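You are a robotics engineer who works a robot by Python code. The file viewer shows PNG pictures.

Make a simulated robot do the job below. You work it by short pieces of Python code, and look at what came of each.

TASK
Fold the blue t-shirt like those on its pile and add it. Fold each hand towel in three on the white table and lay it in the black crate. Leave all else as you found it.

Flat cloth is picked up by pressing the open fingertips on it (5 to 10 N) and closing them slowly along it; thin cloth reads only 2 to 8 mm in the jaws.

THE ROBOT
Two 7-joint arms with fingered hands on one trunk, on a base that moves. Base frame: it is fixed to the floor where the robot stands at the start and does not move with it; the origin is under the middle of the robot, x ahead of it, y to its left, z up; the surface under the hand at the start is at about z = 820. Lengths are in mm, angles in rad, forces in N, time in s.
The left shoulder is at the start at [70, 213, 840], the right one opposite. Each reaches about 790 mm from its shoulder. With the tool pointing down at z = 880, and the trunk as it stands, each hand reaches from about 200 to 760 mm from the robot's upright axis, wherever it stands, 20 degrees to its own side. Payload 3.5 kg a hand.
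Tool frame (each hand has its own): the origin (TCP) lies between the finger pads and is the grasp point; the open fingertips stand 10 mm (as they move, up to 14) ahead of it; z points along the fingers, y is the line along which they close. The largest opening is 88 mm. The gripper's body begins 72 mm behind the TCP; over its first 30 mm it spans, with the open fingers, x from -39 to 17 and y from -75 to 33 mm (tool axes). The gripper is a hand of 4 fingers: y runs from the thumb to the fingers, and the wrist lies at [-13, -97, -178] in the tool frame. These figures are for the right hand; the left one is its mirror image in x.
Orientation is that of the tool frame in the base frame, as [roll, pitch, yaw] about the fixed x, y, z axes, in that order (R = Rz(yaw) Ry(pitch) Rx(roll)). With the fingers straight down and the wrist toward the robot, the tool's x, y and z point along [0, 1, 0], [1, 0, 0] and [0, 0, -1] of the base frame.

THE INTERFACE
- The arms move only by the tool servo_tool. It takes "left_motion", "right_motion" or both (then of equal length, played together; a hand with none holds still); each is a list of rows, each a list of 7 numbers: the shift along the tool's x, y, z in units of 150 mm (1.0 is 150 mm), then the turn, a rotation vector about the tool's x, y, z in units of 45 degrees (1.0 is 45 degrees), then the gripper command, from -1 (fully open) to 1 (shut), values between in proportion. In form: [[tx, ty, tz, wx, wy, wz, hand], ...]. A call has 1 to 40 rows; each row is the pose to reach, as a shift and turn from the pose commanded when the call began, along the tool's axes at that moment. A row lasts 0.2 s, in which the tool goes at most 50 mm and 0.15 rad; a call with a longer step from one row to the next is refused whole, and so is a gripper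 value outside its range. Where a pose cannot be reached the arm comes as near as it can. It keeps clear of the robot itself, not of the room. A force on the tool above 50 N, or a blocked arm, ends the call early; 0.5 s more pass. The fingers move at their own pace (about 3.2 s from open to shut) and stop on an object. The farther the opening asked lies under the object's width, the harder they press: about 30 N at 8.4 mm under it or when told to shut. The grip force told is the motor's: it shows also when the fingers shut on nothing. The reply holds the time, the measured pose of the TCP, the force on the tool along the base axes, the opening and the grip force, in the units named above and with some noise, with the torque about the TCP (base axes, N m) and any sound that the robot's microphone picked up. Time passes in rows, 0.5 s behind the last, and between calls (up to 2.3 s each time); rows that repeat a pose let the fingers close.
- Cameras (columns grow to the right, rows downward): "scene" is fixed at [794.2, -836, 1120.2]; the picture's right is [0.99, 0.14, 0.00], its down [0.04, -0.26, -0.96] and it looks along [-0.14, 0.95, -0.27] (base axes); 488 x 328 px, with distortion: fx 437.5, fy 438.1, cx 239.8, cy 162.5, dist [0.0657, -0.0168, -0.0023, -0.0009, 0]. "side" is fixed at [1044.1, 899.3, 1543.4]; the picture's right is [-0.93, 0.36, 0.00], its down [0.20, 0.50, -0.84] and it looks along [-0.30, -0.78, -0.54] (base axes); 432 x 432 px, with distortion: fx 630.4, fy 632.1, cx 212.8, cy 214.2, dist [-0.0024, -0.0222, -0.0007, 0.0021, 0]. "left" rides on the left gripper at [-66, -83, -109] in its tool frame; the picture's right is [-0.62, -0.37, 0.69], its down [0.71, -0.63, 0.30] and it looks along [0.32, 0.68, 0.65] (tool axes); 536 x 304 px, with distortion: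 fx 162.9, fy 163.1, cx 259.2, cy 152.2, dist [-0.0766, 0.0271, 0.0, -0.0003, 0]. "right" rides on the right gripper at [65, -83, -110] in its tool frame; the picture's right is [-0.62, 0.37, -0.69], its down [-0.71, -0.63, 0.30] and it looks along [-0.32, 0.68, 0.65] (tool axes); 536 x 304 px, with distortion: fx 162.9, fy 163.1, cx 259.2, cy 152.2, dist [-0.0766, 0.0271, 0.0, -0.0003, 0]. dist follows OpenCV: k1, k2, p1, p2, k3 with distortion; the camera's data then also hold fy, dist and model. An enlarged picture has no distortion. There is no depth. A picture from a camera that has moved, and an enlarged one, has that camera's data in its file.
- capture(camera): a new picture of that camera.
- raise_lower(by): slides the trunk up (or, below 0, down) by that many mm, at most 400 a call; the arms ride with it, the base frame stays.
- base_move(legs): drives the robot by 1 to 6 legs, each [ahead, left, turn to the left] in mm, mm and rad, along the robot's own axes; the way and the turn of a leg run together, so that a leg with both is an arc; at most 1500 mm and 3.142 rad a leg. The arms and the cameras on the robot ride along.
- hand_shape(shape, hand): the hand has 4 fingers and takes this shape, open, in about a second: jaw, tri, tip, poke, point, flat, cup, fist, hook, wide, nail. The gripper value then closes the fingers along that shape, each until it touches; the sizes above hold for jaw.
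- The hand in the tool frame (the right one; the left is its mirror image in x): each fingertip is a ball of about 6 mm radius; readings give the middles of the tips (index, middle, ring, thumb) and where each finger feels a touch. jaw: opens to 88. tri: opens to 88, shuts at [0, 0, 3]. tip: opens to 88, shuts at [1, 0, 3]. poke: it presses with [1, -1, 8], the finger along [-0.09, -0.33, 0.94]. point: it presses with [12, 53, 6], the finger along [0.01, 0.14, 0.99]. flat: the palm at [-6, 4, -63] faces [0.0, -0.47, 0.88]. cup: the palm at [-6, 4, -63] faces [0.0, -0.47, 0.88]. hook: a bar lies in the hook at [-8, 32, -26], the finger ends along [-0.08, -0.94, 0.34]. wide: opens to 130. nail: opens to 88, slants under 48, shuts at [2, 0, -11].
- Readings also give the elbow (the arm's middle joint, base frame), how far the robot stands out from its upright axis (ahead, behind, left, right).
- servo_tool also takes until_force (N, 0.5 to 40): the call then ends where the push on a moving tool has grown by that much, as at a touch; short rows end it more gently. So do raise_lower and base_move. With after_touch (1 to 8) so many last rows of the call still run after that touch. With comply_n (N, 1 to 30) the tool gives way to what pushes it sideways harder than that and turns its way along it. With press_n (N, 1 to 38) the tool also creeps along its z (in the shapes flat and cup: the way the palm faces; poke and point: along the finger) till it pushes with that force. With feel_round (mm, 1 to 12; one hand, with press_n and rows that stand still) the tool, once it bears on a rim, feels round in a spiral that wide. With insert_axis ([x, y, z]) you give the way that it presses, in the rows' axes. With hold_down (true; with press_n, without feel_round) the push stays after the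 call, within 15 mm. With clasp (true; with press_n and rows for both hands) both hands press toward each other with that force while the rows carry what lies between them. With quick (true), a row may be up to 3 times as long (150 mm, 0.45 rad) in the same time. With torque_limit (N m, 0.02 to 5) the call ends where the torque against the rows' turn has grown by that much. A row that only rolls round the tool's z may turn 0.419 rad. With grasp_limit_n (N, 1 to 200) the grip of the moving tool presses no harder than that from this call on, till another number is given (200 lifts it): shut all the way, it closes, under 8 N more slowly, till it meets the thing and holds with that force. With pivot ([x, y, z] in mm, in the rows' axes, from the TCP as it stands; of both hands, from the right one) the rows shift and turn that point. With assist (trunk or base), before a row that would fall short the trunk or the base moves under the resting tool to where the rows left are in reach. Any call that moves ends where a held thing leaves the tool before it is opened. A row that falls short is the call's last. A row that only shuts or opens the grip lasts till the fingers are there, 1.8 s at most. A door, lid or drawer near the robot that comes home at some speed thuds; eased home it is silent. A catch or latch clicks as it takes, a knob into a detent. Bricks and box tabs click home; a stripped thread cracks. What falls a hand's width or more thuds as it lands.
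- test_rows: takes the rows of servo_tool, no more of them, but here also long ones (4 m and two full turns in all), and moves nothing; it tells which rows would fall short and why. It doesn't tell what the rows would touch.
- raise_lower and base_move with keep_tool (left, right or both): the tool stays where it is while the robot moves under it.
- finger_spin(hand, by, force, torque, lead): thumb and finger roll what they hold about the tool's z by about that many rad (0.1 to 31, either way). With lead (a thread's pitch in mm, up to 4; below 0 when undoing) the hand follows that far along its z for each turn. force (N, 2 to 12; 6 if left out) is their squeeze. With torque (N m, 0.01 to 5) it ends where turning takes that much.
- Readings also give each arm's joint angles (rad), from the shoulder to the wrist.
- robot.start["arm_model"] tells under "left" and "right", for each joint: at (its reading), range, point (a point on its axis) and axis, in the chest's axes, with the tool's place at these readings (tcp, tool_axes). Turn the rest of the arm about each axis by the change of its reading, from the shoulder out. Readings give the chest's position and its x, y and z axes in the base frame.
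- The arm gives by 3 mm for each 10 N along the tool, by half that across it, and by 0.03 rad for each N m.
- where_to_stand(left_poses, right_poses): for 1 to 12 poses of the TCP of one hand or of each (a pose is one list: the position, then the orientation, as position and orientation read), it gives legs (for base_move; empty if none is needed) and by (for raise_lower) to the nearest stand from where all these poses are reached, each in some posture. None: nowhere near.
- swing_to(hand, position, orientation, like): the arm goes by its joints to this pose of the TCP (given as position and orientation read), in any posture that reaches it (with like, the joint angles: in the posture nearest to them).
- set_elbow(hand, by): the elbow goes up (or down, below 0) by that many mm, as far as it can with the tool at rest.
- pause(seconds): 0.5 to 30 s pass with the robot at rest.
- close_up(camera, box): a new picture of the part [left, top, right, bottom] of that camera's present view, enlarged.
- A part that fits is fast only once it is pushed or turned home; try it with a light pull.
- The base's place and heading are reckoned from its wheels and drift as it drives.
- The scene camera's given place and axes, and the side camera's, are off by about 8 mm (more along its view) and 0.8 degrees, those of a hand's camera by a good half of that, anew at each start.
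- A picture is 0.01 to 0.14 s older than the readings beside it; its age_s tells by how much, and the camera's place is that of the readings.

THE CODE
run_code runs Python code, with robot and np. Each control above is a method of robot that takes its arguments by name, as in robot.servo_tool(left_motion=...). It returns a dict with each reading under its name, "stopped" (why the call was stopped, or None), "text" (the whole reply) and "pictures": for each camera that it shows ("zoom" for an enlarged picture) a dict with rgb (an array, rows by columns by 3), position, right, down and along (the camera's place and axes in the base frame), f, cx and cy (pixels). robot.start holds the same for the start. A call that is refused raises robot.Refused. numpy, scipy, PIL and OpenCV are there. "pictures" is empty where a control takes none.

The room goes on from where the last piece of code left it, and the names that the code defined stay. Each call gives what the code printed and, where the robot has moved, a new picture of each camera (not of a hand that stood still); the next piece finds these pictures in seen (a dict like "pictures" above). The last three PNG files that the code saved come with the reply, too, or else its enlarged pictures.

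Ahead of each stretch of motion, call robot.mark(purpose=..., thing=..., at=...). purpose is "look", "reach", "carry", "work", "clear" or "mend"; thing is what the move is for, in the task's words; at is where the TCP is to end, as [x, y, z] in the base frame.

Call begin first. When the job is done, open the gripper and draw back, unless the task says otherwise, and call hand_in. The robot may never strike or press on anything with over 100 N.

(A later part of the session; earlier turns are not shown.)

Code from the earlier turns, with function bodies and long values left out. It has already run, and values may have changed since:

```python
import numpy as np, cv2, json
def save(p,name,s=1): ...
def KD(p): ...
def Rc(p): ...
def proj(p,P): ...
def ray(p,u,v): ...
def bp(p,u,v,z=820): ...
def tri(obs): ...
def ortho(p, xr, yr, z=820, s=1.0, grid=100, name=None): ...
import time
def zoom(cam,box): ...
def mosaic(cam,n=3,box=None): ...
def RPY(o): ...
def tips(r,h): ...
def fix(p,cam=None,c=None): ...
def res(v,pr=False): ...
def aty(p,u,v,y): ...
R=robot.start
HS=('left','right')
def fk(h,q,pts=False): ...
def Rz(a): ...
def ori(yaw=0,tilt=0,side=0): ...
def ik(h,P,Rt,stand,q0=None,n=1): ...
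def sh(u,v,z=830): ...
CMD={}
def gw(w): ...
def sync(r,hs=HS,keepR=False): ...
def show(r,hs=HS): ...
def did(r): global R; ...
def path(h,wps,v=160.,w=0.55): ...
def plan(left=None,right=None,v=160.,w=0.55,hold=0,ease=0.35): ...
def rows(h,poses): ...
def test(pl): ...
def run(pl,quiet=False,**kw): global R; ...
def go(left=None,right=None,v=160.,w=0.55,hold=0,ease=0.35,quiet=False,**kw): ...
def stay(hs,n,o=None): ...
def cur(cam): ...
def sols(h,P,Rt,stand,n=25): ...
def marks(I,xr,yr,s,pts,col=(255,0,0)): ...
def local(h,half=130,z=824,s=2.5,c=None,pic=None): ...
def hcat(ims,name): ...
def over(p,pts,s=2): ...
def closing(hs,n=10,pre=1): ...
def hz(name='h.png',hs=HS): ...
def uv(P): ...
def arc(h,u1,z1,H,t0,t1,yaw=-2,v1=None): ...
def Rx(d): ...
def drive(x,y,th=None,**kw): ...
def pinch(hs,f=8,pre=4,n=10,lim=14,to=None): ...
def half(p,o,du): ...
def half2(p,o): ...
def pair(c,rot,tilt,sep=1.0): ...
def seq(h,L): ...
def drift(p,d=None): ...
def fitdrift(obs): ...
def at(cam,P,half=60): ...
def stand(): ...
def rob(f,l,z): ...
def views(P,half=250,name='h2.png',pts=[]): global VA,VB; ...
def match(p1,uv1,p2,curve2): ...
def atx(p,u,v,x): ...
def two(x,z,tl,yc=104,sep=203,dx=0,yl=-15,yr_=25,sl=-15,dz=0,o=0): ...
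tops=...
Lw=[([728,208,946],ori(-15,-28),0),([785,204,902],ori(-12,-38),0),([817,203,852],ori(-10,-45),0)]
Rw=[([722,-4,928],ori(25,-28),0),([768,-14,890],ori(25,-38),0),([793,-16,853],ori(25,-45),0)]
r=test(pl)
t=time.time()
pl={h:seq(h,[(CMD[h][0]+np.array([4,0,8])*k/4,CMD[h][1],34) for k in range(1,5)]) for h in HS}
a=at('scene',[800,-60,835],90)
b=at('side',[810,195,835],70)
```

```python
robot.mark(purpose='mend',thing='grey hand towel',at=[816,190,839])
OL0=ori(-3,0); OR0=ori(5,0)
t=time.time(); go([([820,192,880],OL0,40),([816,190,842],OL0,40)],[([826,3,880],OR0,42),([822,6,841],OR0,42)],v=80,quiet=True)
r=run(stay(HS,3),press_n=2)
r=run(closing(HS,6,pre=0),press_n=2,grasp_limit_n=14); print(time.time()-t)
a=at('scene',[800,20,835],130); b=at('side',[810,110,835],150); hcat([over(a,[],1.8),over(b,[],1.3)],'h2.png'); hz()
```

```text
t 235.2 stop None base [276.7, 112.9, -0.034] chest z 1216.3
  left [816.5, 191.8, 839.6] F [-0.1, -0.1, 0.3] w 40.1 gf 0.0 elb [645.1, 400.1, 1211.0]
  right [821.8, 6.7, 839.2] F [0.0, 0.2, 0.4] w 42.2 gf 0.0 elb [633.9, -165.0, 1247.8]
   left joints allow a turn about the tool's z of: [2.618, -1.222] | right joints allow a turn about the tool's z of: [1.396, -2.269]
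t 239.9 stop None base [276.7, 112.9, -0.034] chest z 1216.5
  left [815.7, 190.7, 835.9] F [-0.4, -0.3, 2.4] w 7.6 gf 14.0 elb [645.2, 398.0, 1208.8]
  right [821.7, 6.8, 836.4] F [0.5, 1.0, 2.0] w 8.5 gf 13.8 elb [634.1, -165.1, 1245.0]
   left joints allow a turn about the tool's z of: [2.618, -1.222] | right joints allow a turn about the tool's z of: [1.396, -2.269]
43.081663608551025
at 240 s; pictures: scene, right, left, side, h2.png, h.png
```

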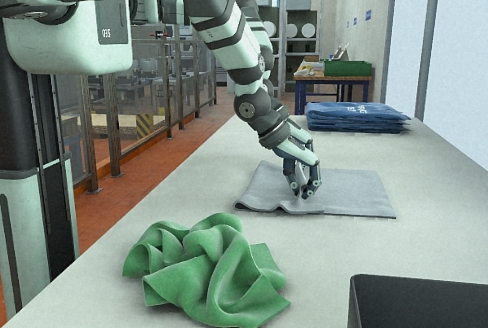

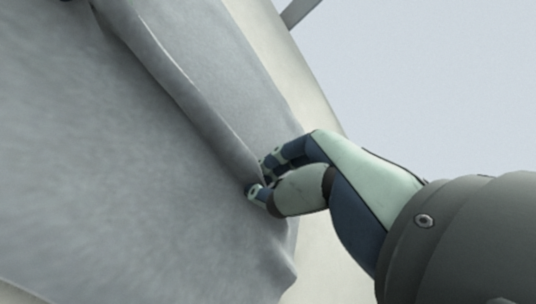

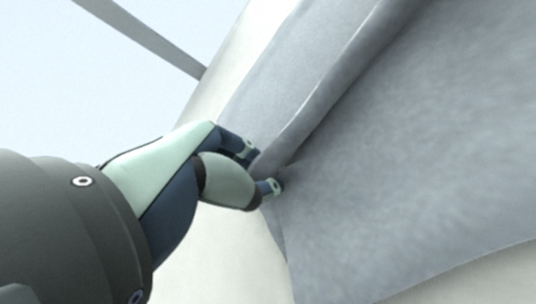

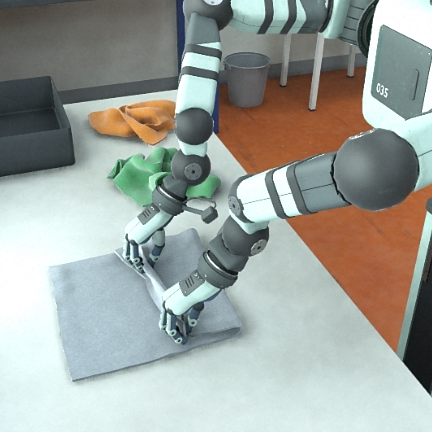

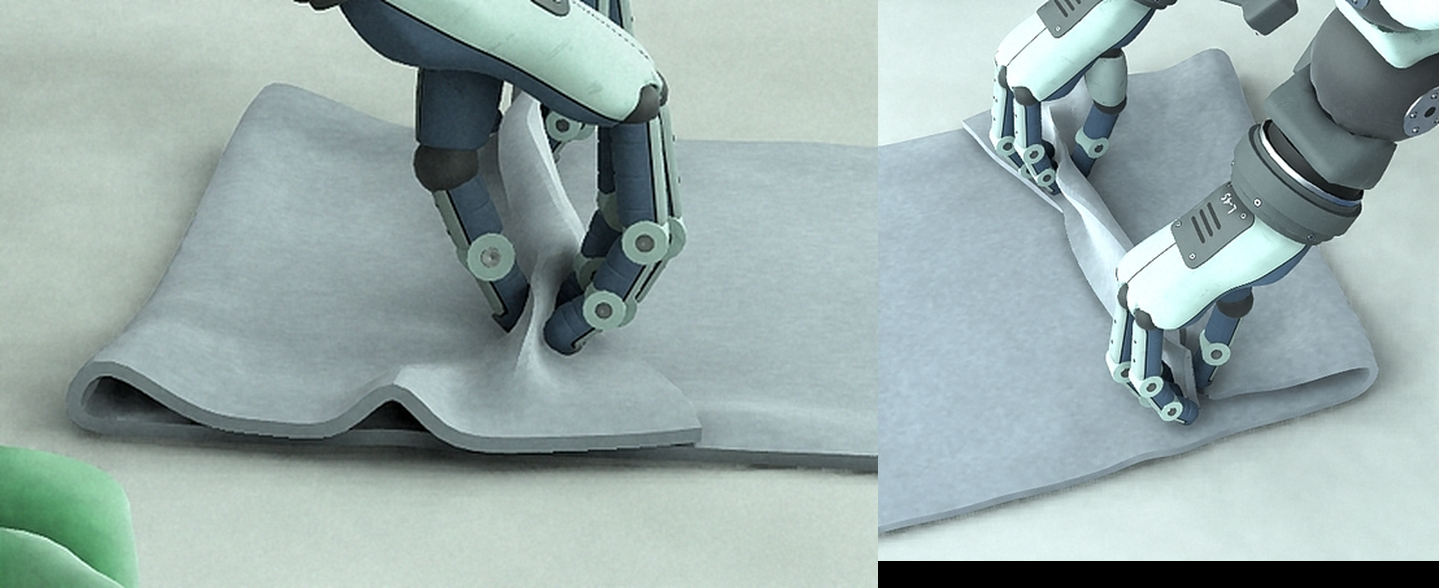

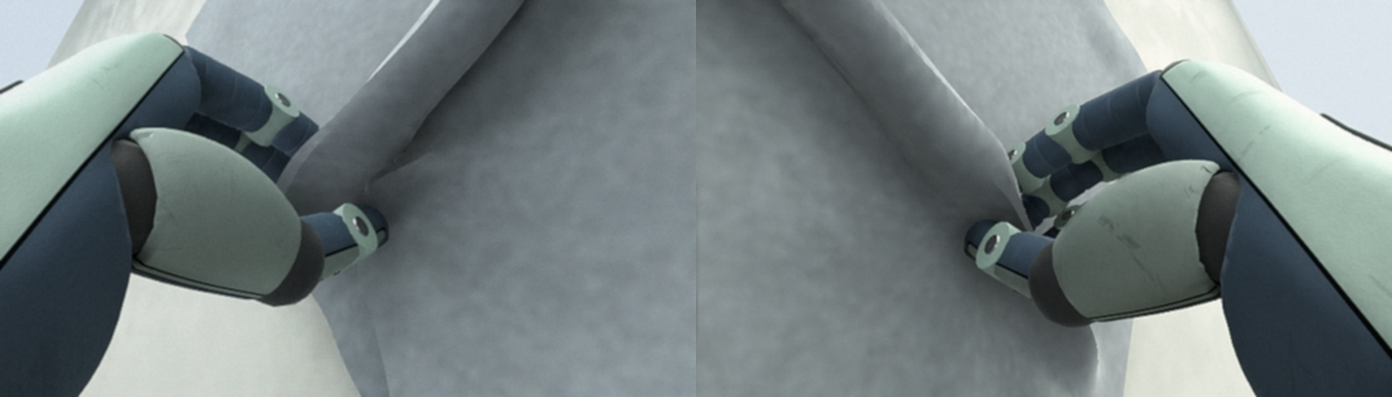

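```python
Lw=[([795,192,862],ori(-3,-8),0),([745,196,878],ori(-3,-15),0),([712,200,872],ori(-3,-18),0)]
Rw=[([806,8,860],ori(5,-8),0),([772,12,874],ori(5,-15),0),([746,16,870],ori(5,-18),0)]
pl=plan(Lw,Rw,v=80); r=test(pl)
if 'every row' in r['text']:
    robot.mark(purpose='mend',thing='grey hand towel',at=[712,200,872])
    t=time.time(); run(pl); print(time.time()-t)
    tops(z=830); views([760,75,850],170)
```

```text
8 rows: every row is in reach
left fingertips at the last pose, as now bent (base frame): [[721.0, 196.0, 865.0], [721.0, 209.0, 865.0], [719.0, 224.0, 868.0], [705.0, 200.0, 871.0]]
right fingertips at the last pose, as now bent (base frame): [[755.0, 22.0, 863.0], [756.0, 8.0, 863.0], [755.0, -6.0, 867.0], [742.0, 15.0, 870.0]]
t 242.1 stop None base [276.7, 112.9, -0.034] chest z 1216.4
  left [712.4, 200.4, 871.5] F [0.3, -0.6, -0.2] w 5.9 gf 13.9 elb [638.8, 416.1, 1242.1]
  right [746.4, 15.9, 869.3] F [0.0, 0.7, 0.6] w 7.3 gf 13.7 elb [628.1, -160.0, 1286.0]
   left joints allow a turn about the tool's z of: [3.84, -1.222] | right joints allow a turn about the tool's z of: [1.222, -2.618]
12.781674861907959
at 242 s; pictures: scene, right, left, side, o.png, h2.png
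```

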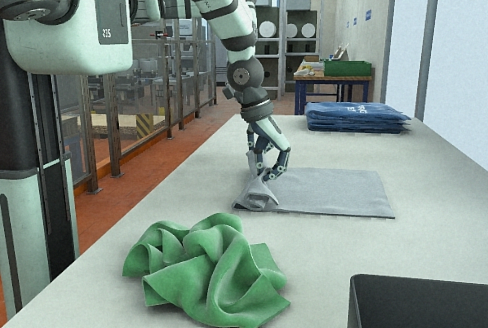

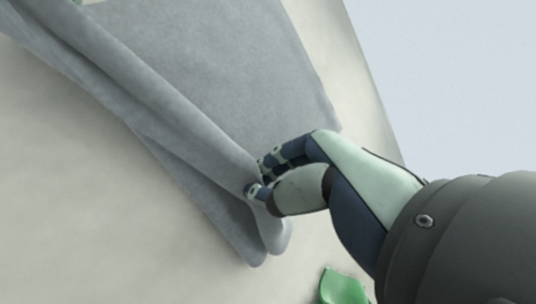

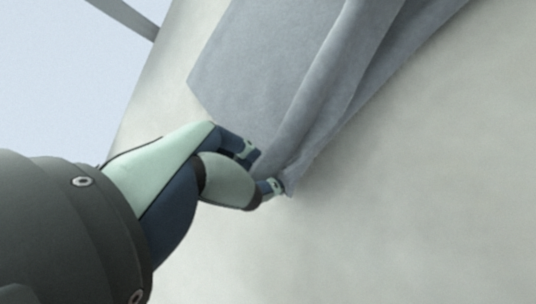

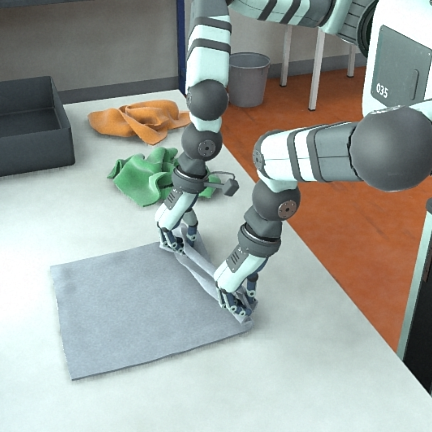

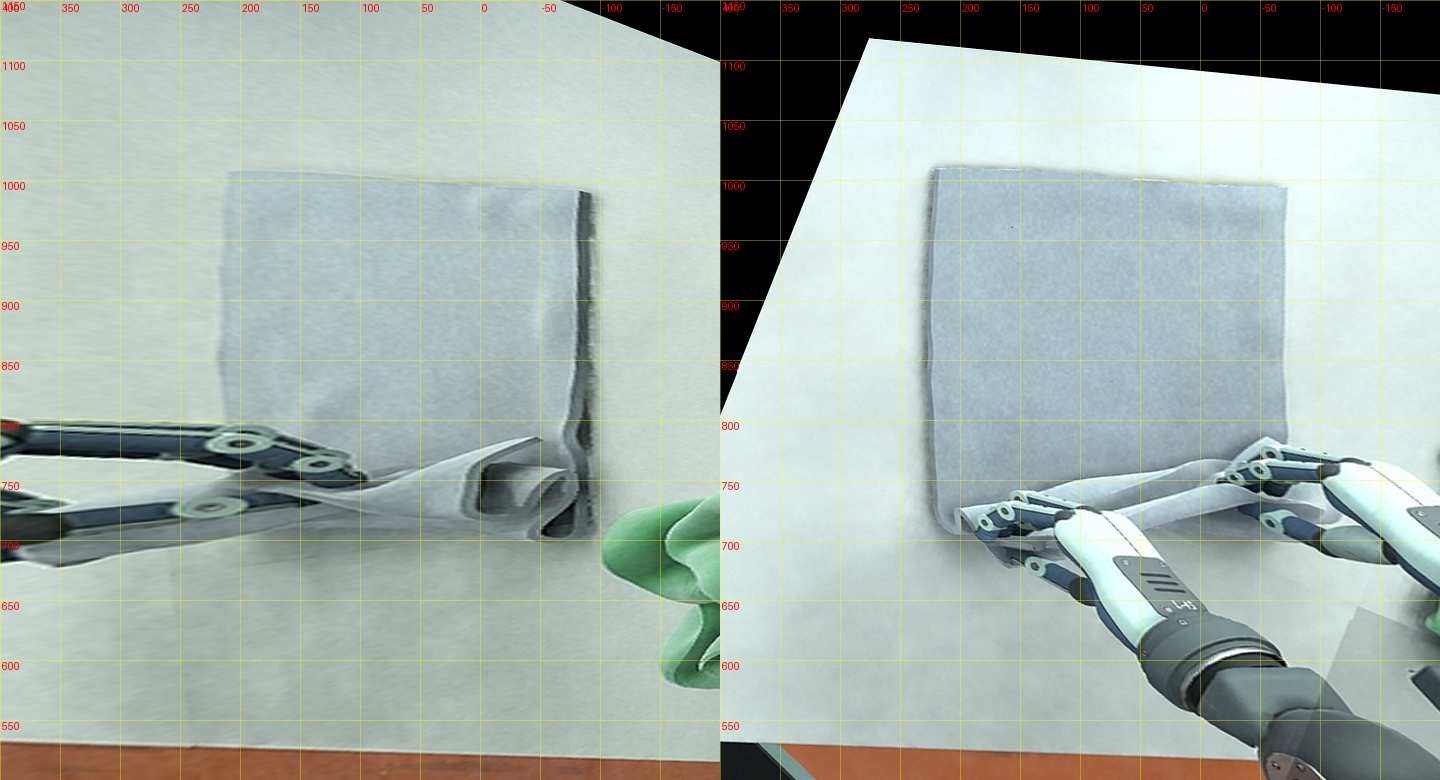

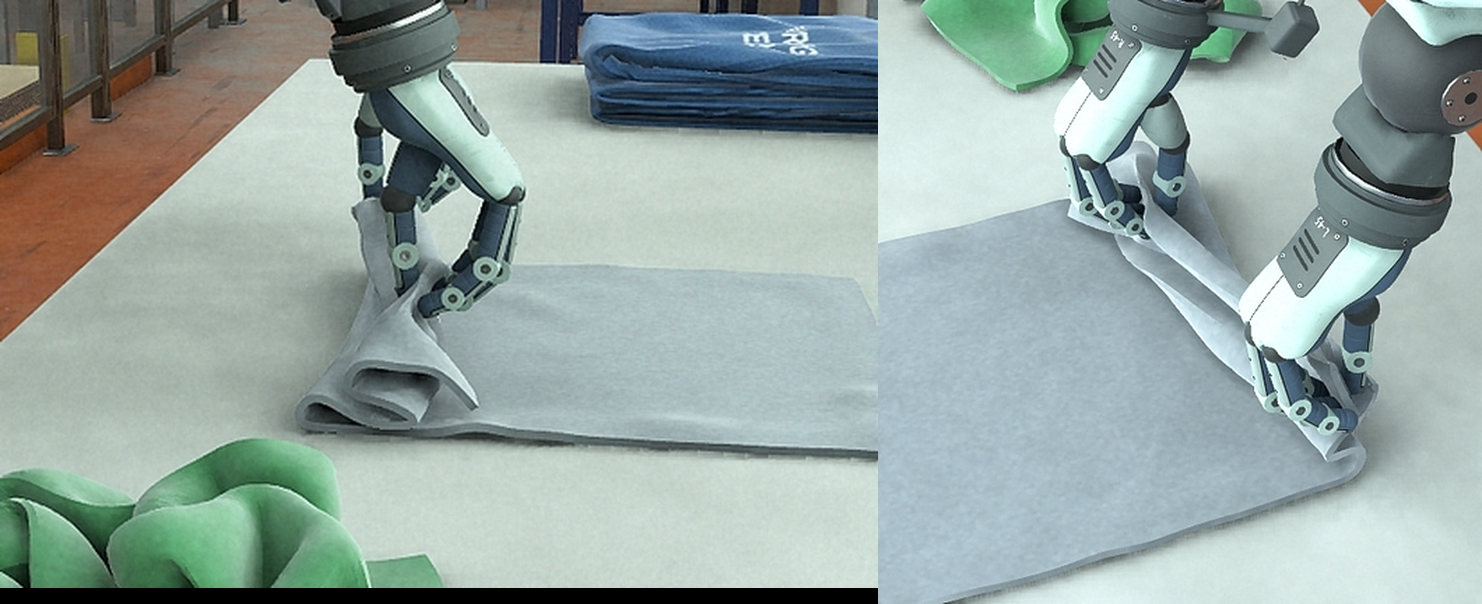

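```python
Lw=[([680,201,890],ori(-3,-18),0),([640,202,880],ori(-3,-16),0)]
Rw=[([700,18,905],ori(5,-15),0),([630,20,905],ori(5,-14),0)]
pl=plan(Lw,Rw,v=90); r=test(pl)
if 'every row' in r['text']:
    t=time.time(); run(pl); print(time.time()-t)
    tops(z=825); views([700,75,860],150)
```

```text
8 rows: every row is in reach
left fingertips at the last pose, as now bent (base frame): [[648.0, 197.0, 874.0], [648.0, 211.0, 875.0], [645.0, 226.0, 878.0], [632.0, 202.0, 879.0]]
right fingertips at the last pose, as now bent (base frame): [[638.0, 27.0, 899.0], [639.0, 12.0, 900.0], [637.0, -2.0, 902.0], [624.0, 20.0, 904.0]]
t 244.8 stop None base [276.7, 112.9, -0.034] chest z 1214.3
  left [640.0, 202.4, 879.6] F [-0.1, 0.1, -0.3] w 5.9 gf 14.2 elb [641.9, 404.0, 1247.9]
  right [630.2, 20.5, 903.8] F [0.2, 0.0, 0.3] w 7.3 gf 14.7 elb [617.9, -148.1, 1323.9]
   left joints allow a turn about the tool's z of: [3.491, -1.047] | right joints allow a turn about the tool's z of: [0.873, -3.316]
15.810377597808838
at 245 s; pictures: scene, right, left, side, o.png, h2.png
```

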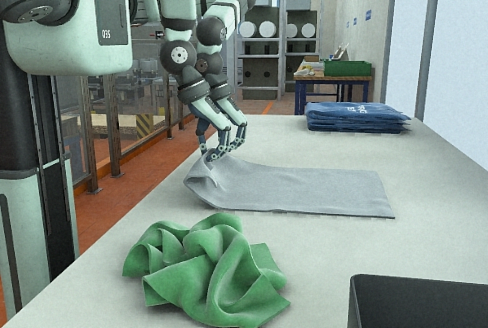

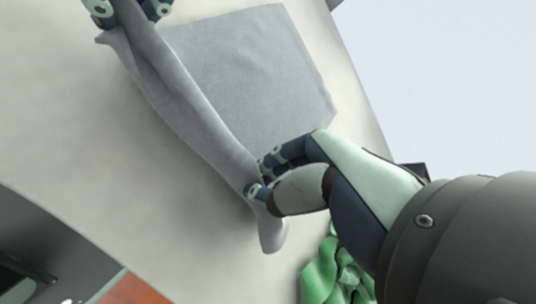

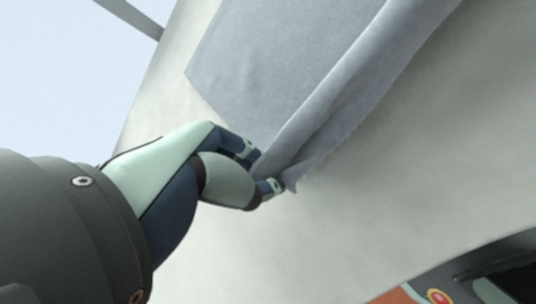

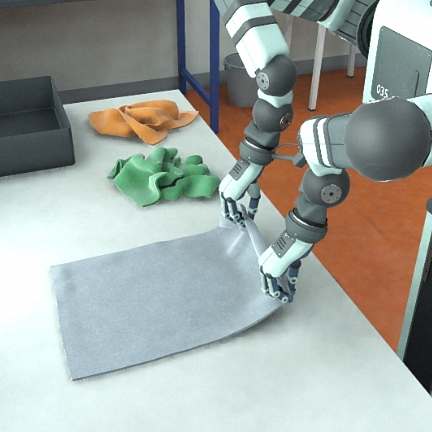

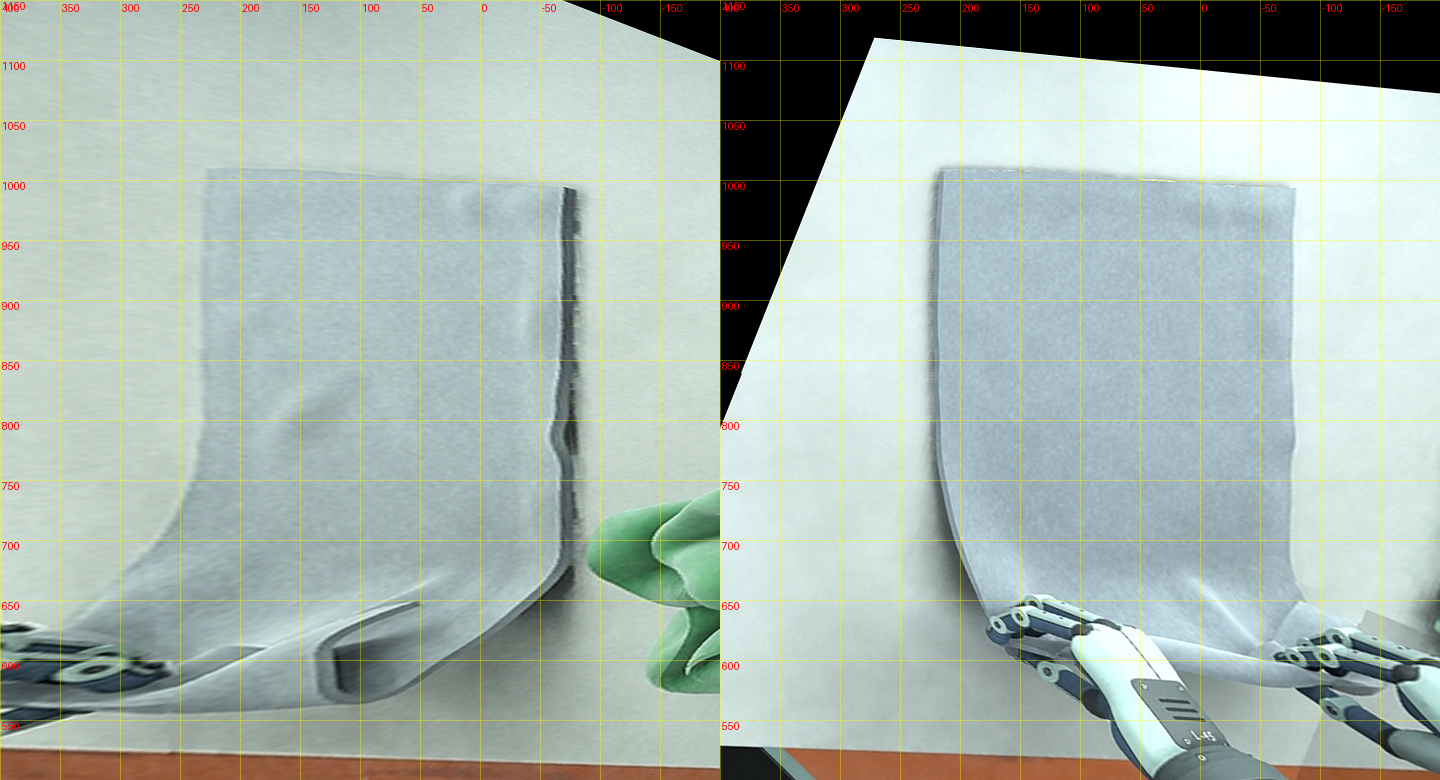

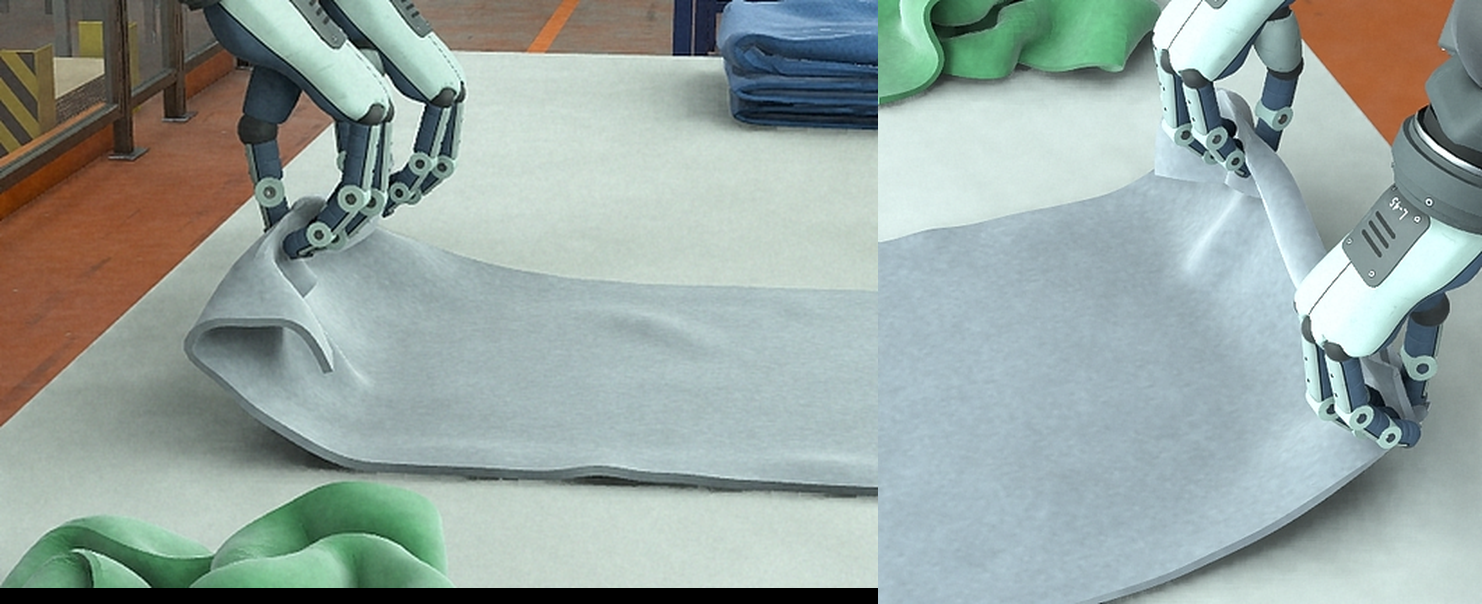

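```python
a=at('side',[645,200,880],55); zl=fix(zoom('left',[220,90,380,240]),'left'); zr=fix(zoom('right',[80,0,220,120]),'right')
hcat([over(a,[],1.5),over(zl,[],1.4)],'h.png'); save(zr,'z1.png',2)
```

```text
at 245 s; pictures: h.png, z1.png
```

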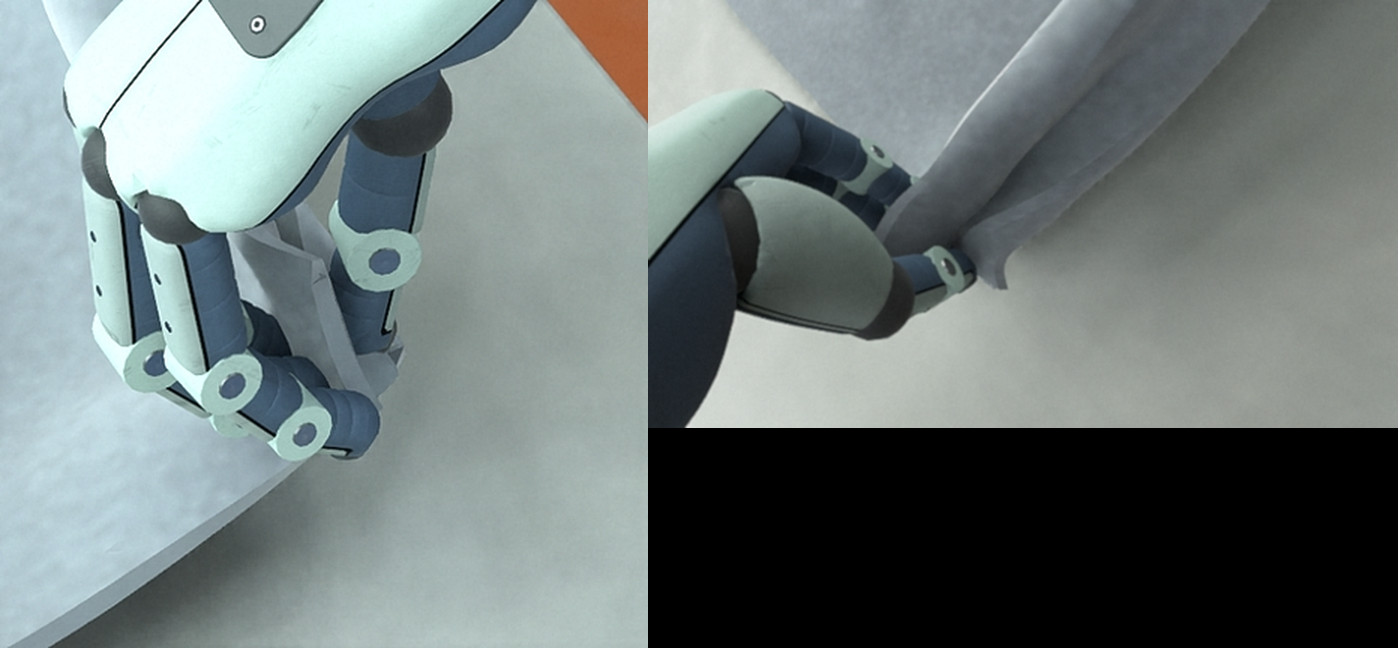

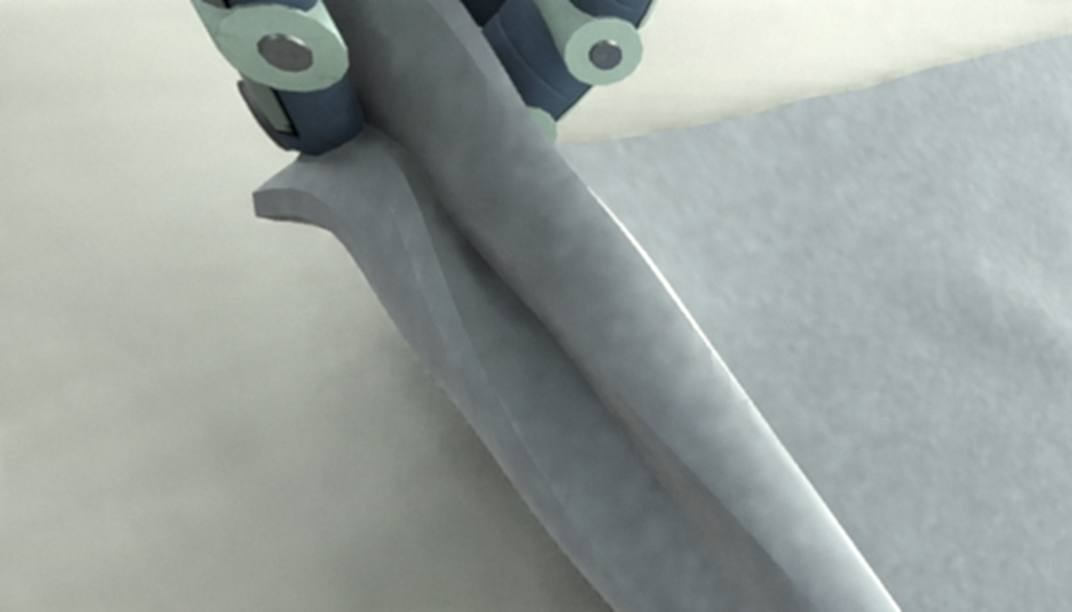

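```python
Lw=[([680,201,882],ori(-3,-15),0),([712,200,866],ori(-3,-12),0)]
Rw=[([690,18,903],ori(5,-14),0),([738,17,876],ori(5,-12),0)]
t=time.time(); go(Lw,Rw,v=80)
pl={h:seq(h,[(CMD[h][0]+np.array([34,0,0])*k/10,CMD[h][1],8+72*k/10) for k in range(1,11)]) for h in HS}; run(pl); print(time.time()-t)
tops(z=830); views([740,75,850],160)
```

```text
t 246.9 stop None base [276.7, 112.9, -0.034] chest z 1216.9
  left [712.8, 200.5, 865.6] F [0.1, 0.1, 0.1] w 5.9 gf 13.7 elb [639.9, 415.0, 1236.1]
  right [738.7, 17.5, 874.5] F [0.0, 0.3, 0.3] w 7.2 gf 14.5 elb [626.0, -166.1, 1290.0]
   left joints allow a turn about the tool's z of: [3.665, -1.222] | right joints allow a turn about the tool's z of: [1.222, -4.189]
t 249.4 stop None base [276.7, 112.9, -0.034] chest z 1216.9
  left [746.5, 200.9, 865.7] F [0.0, 0.1, -0.1] w 67.7 gf 0.1 elb [640.1, 414.1, 1237.0]
  right [772.1, 17.1, 875.0] F [0.1, 0.0, 0.4] w 69.6 gf 0.0 elb [628.0, -161.0, 1286.0]
   left joints allow a turn about the tool's z of: [3.84, -1.222] | right joints allow a turn about the tool's z of: [1.222, -2.618]
20.571162700653076
at 250 s; pictures: scene, right, left, side, o.png, h2.png
```

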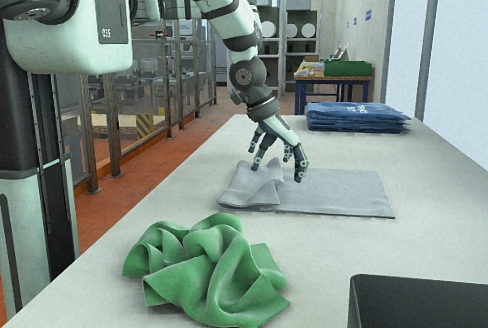

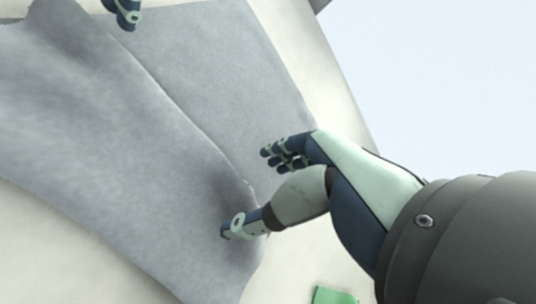

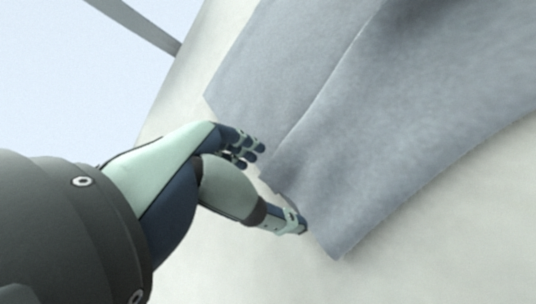

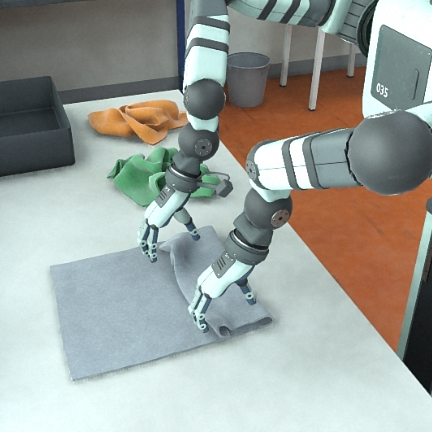

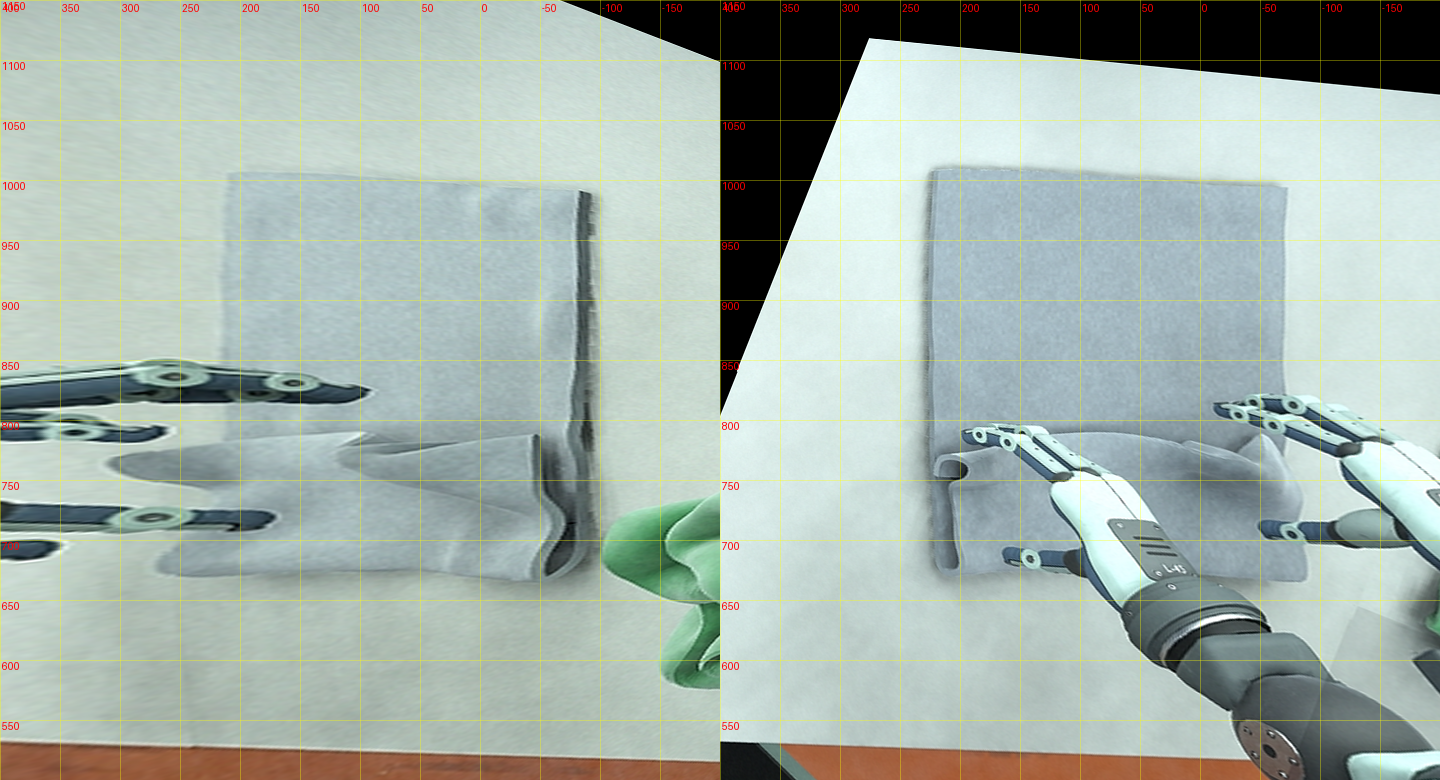

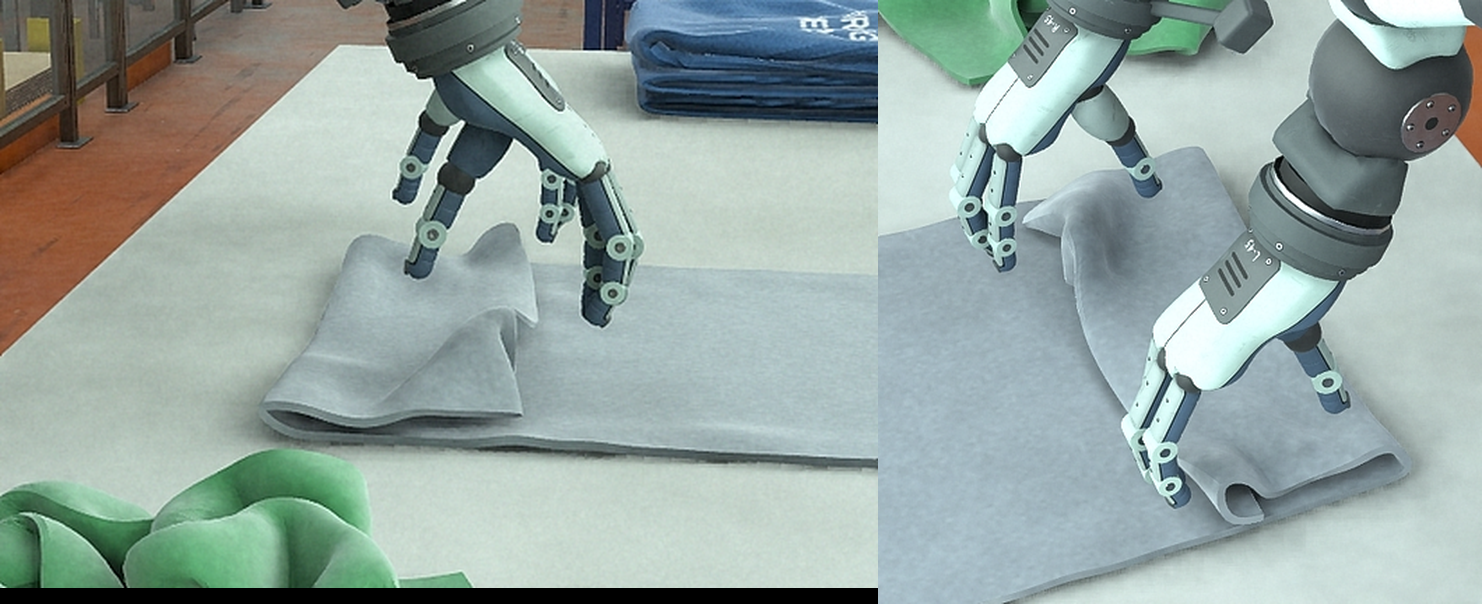

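```python
a=at('side',[765,195,840],55); b=at('scene',[770,20,840],75); c=at('side',[780,0,840],70)
hcat([over(a,[],1.6),over(c,[],1.6)],'h.png'); save(b,'z1.png',2.2)
hcat([local('left',z=838,half=110,s=3,c=[760,160]),local('right',z=838,half=110,s=3,c=[770,20])],'h2.png')
```

```text
at 250 s; pictures: h.png, z1.png, h2.png
```

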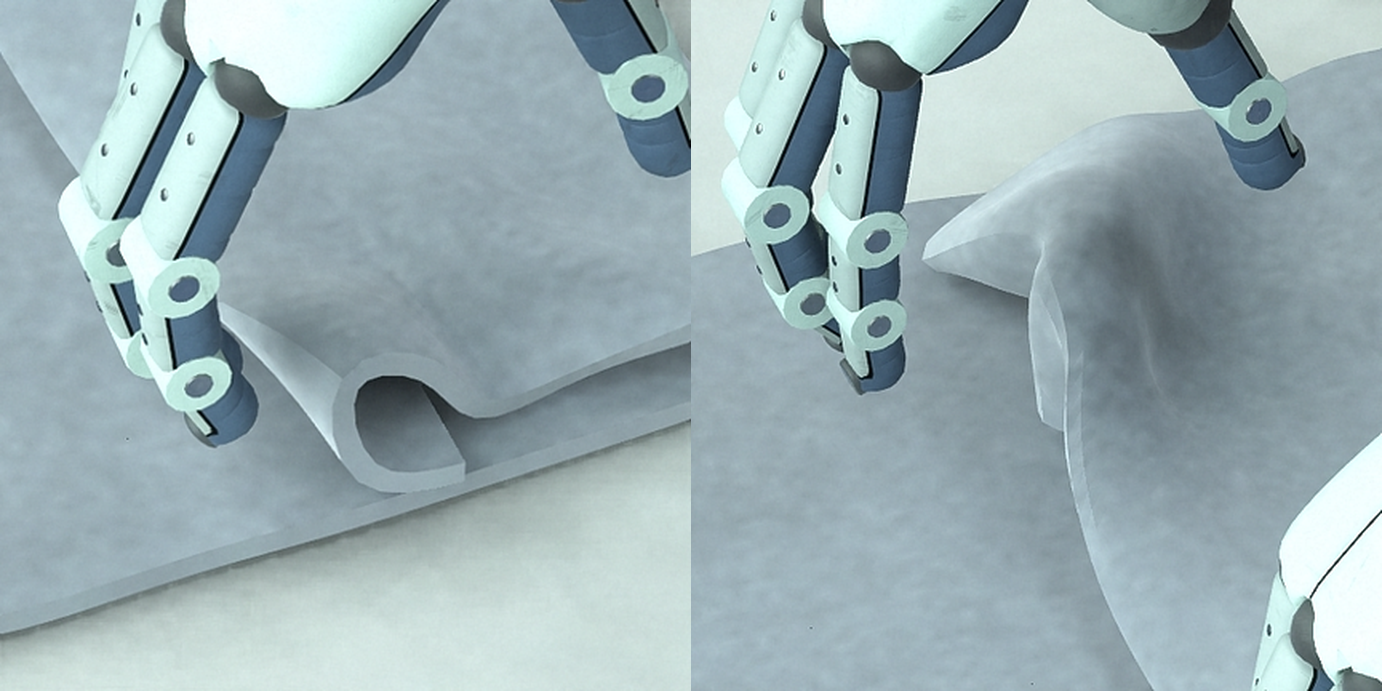

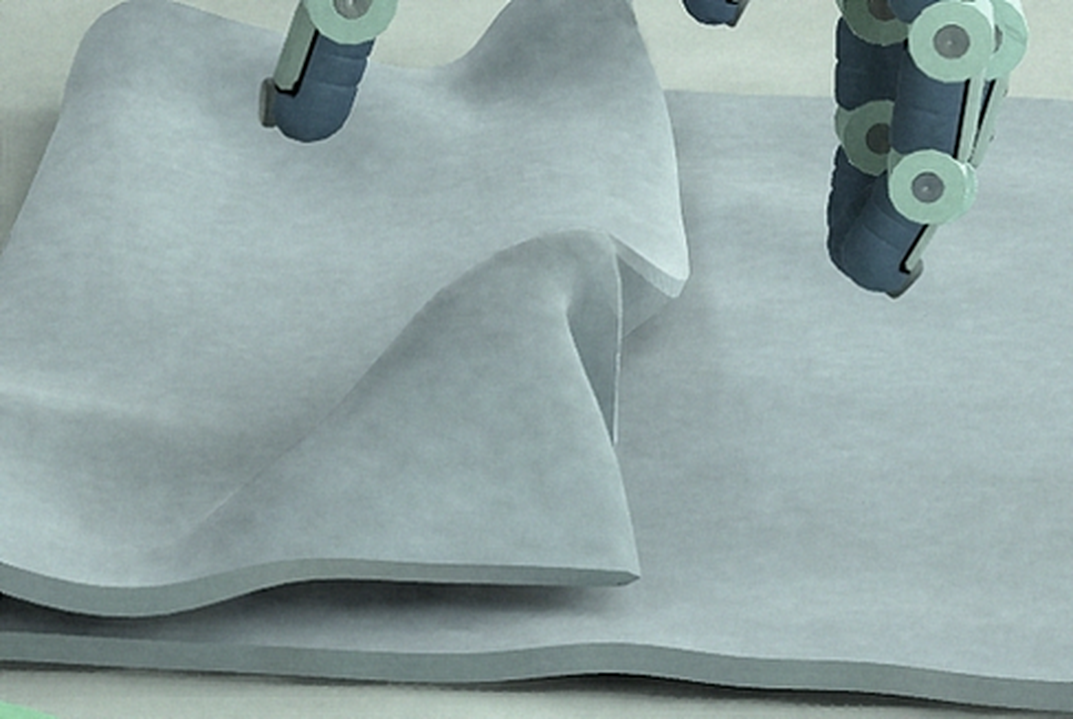

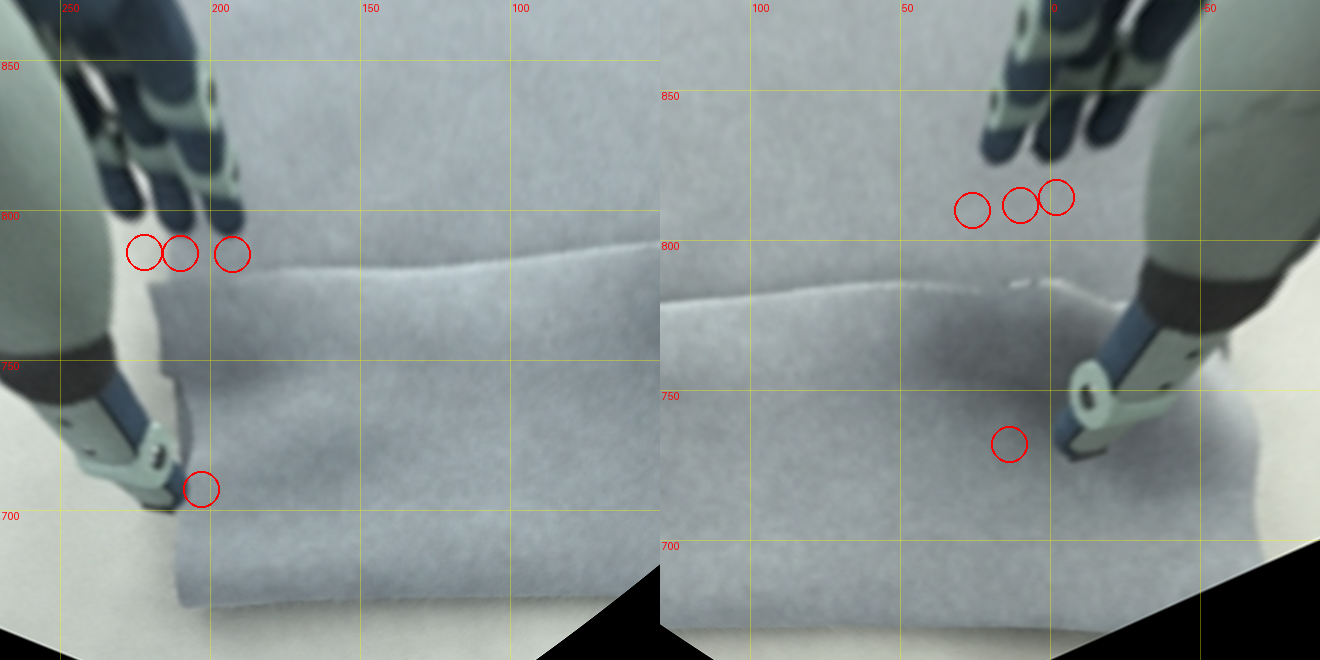

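```python
import inspect, time
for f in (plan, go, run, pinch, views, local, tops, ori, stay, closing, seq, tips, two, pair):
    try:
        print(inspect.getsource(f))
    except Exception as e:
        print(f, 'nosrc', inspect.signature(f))
print(R['text'][:1500])
```

```text
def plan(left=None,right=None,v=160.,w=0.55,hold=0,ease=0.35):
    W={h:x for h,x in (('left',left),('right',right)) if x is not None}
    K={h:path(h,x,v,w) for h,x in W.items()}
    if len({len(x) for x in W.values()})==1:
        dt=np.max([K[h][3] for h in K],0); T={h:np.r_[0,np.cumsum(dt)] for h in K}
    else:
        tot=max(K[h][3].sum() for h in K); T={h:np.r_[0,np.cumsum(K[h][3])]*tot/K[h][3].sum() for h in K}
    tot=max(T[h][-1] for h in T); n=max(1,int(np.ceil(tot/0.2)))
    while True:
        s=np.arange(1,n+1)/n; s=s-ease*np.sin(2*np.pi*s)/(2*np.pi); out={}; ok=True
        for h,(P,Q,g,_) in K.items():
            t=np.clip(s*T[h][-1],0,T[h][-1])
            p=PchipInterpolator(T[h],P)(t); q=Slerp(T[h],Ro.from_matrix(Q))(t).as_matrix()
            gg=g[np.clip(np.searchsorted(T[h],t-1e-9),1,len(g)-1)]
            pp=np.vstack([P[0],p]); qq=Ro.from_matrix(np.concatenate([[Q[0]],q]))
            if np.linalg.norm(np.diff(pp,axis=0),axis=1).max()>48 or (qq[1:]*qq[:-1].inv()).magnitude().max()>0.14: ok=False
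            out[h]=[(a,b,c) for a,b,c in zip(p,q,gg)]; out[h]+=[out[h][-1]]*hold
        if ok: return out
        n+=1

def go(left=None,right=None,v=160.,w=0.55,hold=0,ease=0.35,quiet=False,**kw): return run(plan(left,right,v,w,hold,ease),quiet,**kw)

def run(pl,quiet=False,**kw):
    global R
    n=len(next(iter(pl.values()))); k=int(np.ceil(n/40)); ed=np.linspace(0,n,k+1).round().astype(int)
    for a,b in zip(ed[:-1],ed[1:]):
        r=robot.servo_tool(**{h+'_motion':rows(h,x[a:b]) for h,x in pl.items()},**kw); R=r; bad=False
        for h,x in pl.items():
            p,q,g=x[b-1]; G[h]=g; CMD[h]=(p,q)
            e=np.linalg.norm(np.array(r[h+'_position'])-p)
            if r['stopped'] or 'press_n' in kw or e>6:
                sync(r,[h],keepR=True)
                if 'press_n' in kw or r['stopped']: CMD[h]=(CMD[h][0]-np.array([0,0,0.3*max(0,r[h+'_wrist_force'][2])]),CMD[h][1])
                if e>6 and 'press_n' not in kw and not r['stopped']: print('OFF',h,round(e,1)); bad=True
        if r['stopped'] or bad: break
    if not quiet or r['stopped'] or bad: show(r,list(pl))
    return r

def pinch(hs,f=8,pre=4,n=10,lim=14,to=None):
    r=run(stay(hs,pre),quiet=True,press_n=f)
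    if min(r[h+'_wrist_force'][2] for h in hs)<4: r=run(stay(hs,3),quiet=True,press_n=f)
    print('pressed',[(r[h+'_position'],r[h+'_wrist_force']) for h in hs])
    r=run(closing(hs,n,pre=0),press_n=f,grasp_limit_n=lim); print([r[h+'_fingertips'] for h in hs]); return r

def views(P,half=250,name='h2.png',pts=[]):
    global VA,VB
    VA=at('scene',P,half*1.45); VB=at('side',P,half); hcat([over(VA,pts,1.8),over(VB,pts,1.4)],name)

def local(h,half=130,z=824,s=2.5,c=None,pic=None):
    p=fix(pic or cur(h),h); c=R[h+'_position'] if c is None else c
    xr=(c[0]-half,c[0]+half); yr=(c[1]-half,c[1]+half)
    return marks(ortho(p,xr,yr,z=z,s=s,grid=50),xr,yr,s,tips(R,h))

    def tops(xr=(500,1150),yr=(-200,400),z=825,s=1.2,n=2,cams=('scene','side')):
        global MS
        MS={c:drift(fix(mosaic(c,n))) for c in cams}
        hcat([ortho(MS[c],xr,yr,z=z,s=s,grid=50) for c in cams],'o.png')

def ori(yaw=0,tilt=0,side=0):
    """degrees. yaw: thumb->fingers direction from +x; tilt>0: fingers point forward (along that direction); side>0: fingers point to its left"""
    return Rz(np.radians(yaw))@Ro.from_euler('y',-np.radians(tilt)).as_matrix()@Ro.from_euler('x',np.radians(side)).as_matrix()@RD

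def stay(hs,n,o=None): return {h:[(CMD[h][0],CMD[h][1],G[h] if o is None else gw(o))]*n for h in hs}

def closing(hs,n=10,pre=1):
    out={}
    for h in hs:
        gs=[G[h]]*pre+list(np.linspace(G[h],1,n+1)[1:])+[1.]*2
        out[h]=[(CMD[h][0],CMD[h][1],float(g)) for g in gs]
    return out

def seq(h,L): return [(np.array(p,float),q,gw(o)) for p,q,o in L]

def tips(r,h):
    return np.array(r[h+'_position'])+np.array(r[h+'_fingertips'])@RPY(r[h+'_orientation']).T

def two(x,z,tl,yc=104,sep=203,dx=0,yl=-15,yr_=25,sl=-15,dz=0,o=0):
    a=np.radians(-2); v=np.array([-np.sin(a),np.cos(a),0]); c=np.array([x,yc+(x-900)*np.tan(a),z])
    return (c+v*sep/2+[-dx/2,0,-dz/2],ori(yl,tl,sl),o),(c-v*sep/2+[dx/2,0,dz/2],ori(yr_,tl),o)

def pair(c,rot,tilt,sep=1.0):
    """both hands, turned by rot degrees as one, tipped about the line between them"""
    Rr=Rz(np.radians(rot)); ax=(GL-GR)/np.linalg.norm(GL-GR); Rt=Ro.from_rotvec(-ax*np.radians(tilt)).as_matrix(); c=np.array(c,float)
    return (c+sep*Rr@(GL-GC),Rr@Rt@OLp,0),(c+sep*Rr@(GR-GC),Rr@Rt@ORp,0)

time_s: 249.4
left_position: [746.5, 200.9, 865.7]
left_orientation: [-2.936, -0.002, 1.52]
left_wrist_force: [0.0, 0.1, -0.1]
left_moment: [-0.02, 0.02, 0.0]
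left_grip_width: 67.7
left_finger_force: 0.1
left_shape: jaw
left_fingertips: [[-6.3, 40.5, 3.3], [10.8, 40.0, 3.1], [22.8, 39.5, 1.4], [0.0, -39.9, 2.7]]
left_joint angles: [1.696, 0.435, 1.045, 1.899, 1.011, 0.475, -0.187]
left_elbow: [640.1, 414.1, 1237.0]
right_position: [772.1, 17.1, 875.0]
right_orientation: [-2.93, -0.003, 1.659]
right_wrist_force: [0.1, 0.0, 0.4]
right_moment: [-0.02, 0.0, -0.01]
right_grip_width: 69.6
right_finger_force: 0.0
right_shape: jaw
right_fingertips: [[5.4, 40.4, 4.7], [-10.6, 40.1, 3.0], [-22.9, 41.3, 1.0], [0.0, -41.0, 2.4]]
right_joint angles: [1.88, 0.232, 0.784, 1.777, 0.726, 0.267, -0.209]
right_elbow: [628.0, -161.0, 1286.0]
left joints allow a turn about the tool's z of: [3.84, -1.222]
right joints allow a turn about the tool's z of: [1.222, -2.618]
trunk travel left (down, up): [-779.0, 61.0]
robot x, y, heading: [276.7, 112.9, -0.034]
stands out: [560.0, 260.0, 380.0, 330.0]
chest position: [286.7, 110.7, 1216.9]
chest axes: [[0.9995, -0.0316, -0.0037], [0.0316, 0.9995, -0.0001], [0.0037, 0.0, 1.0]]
at 250 s; pictures: none, as the robot has not moved
```

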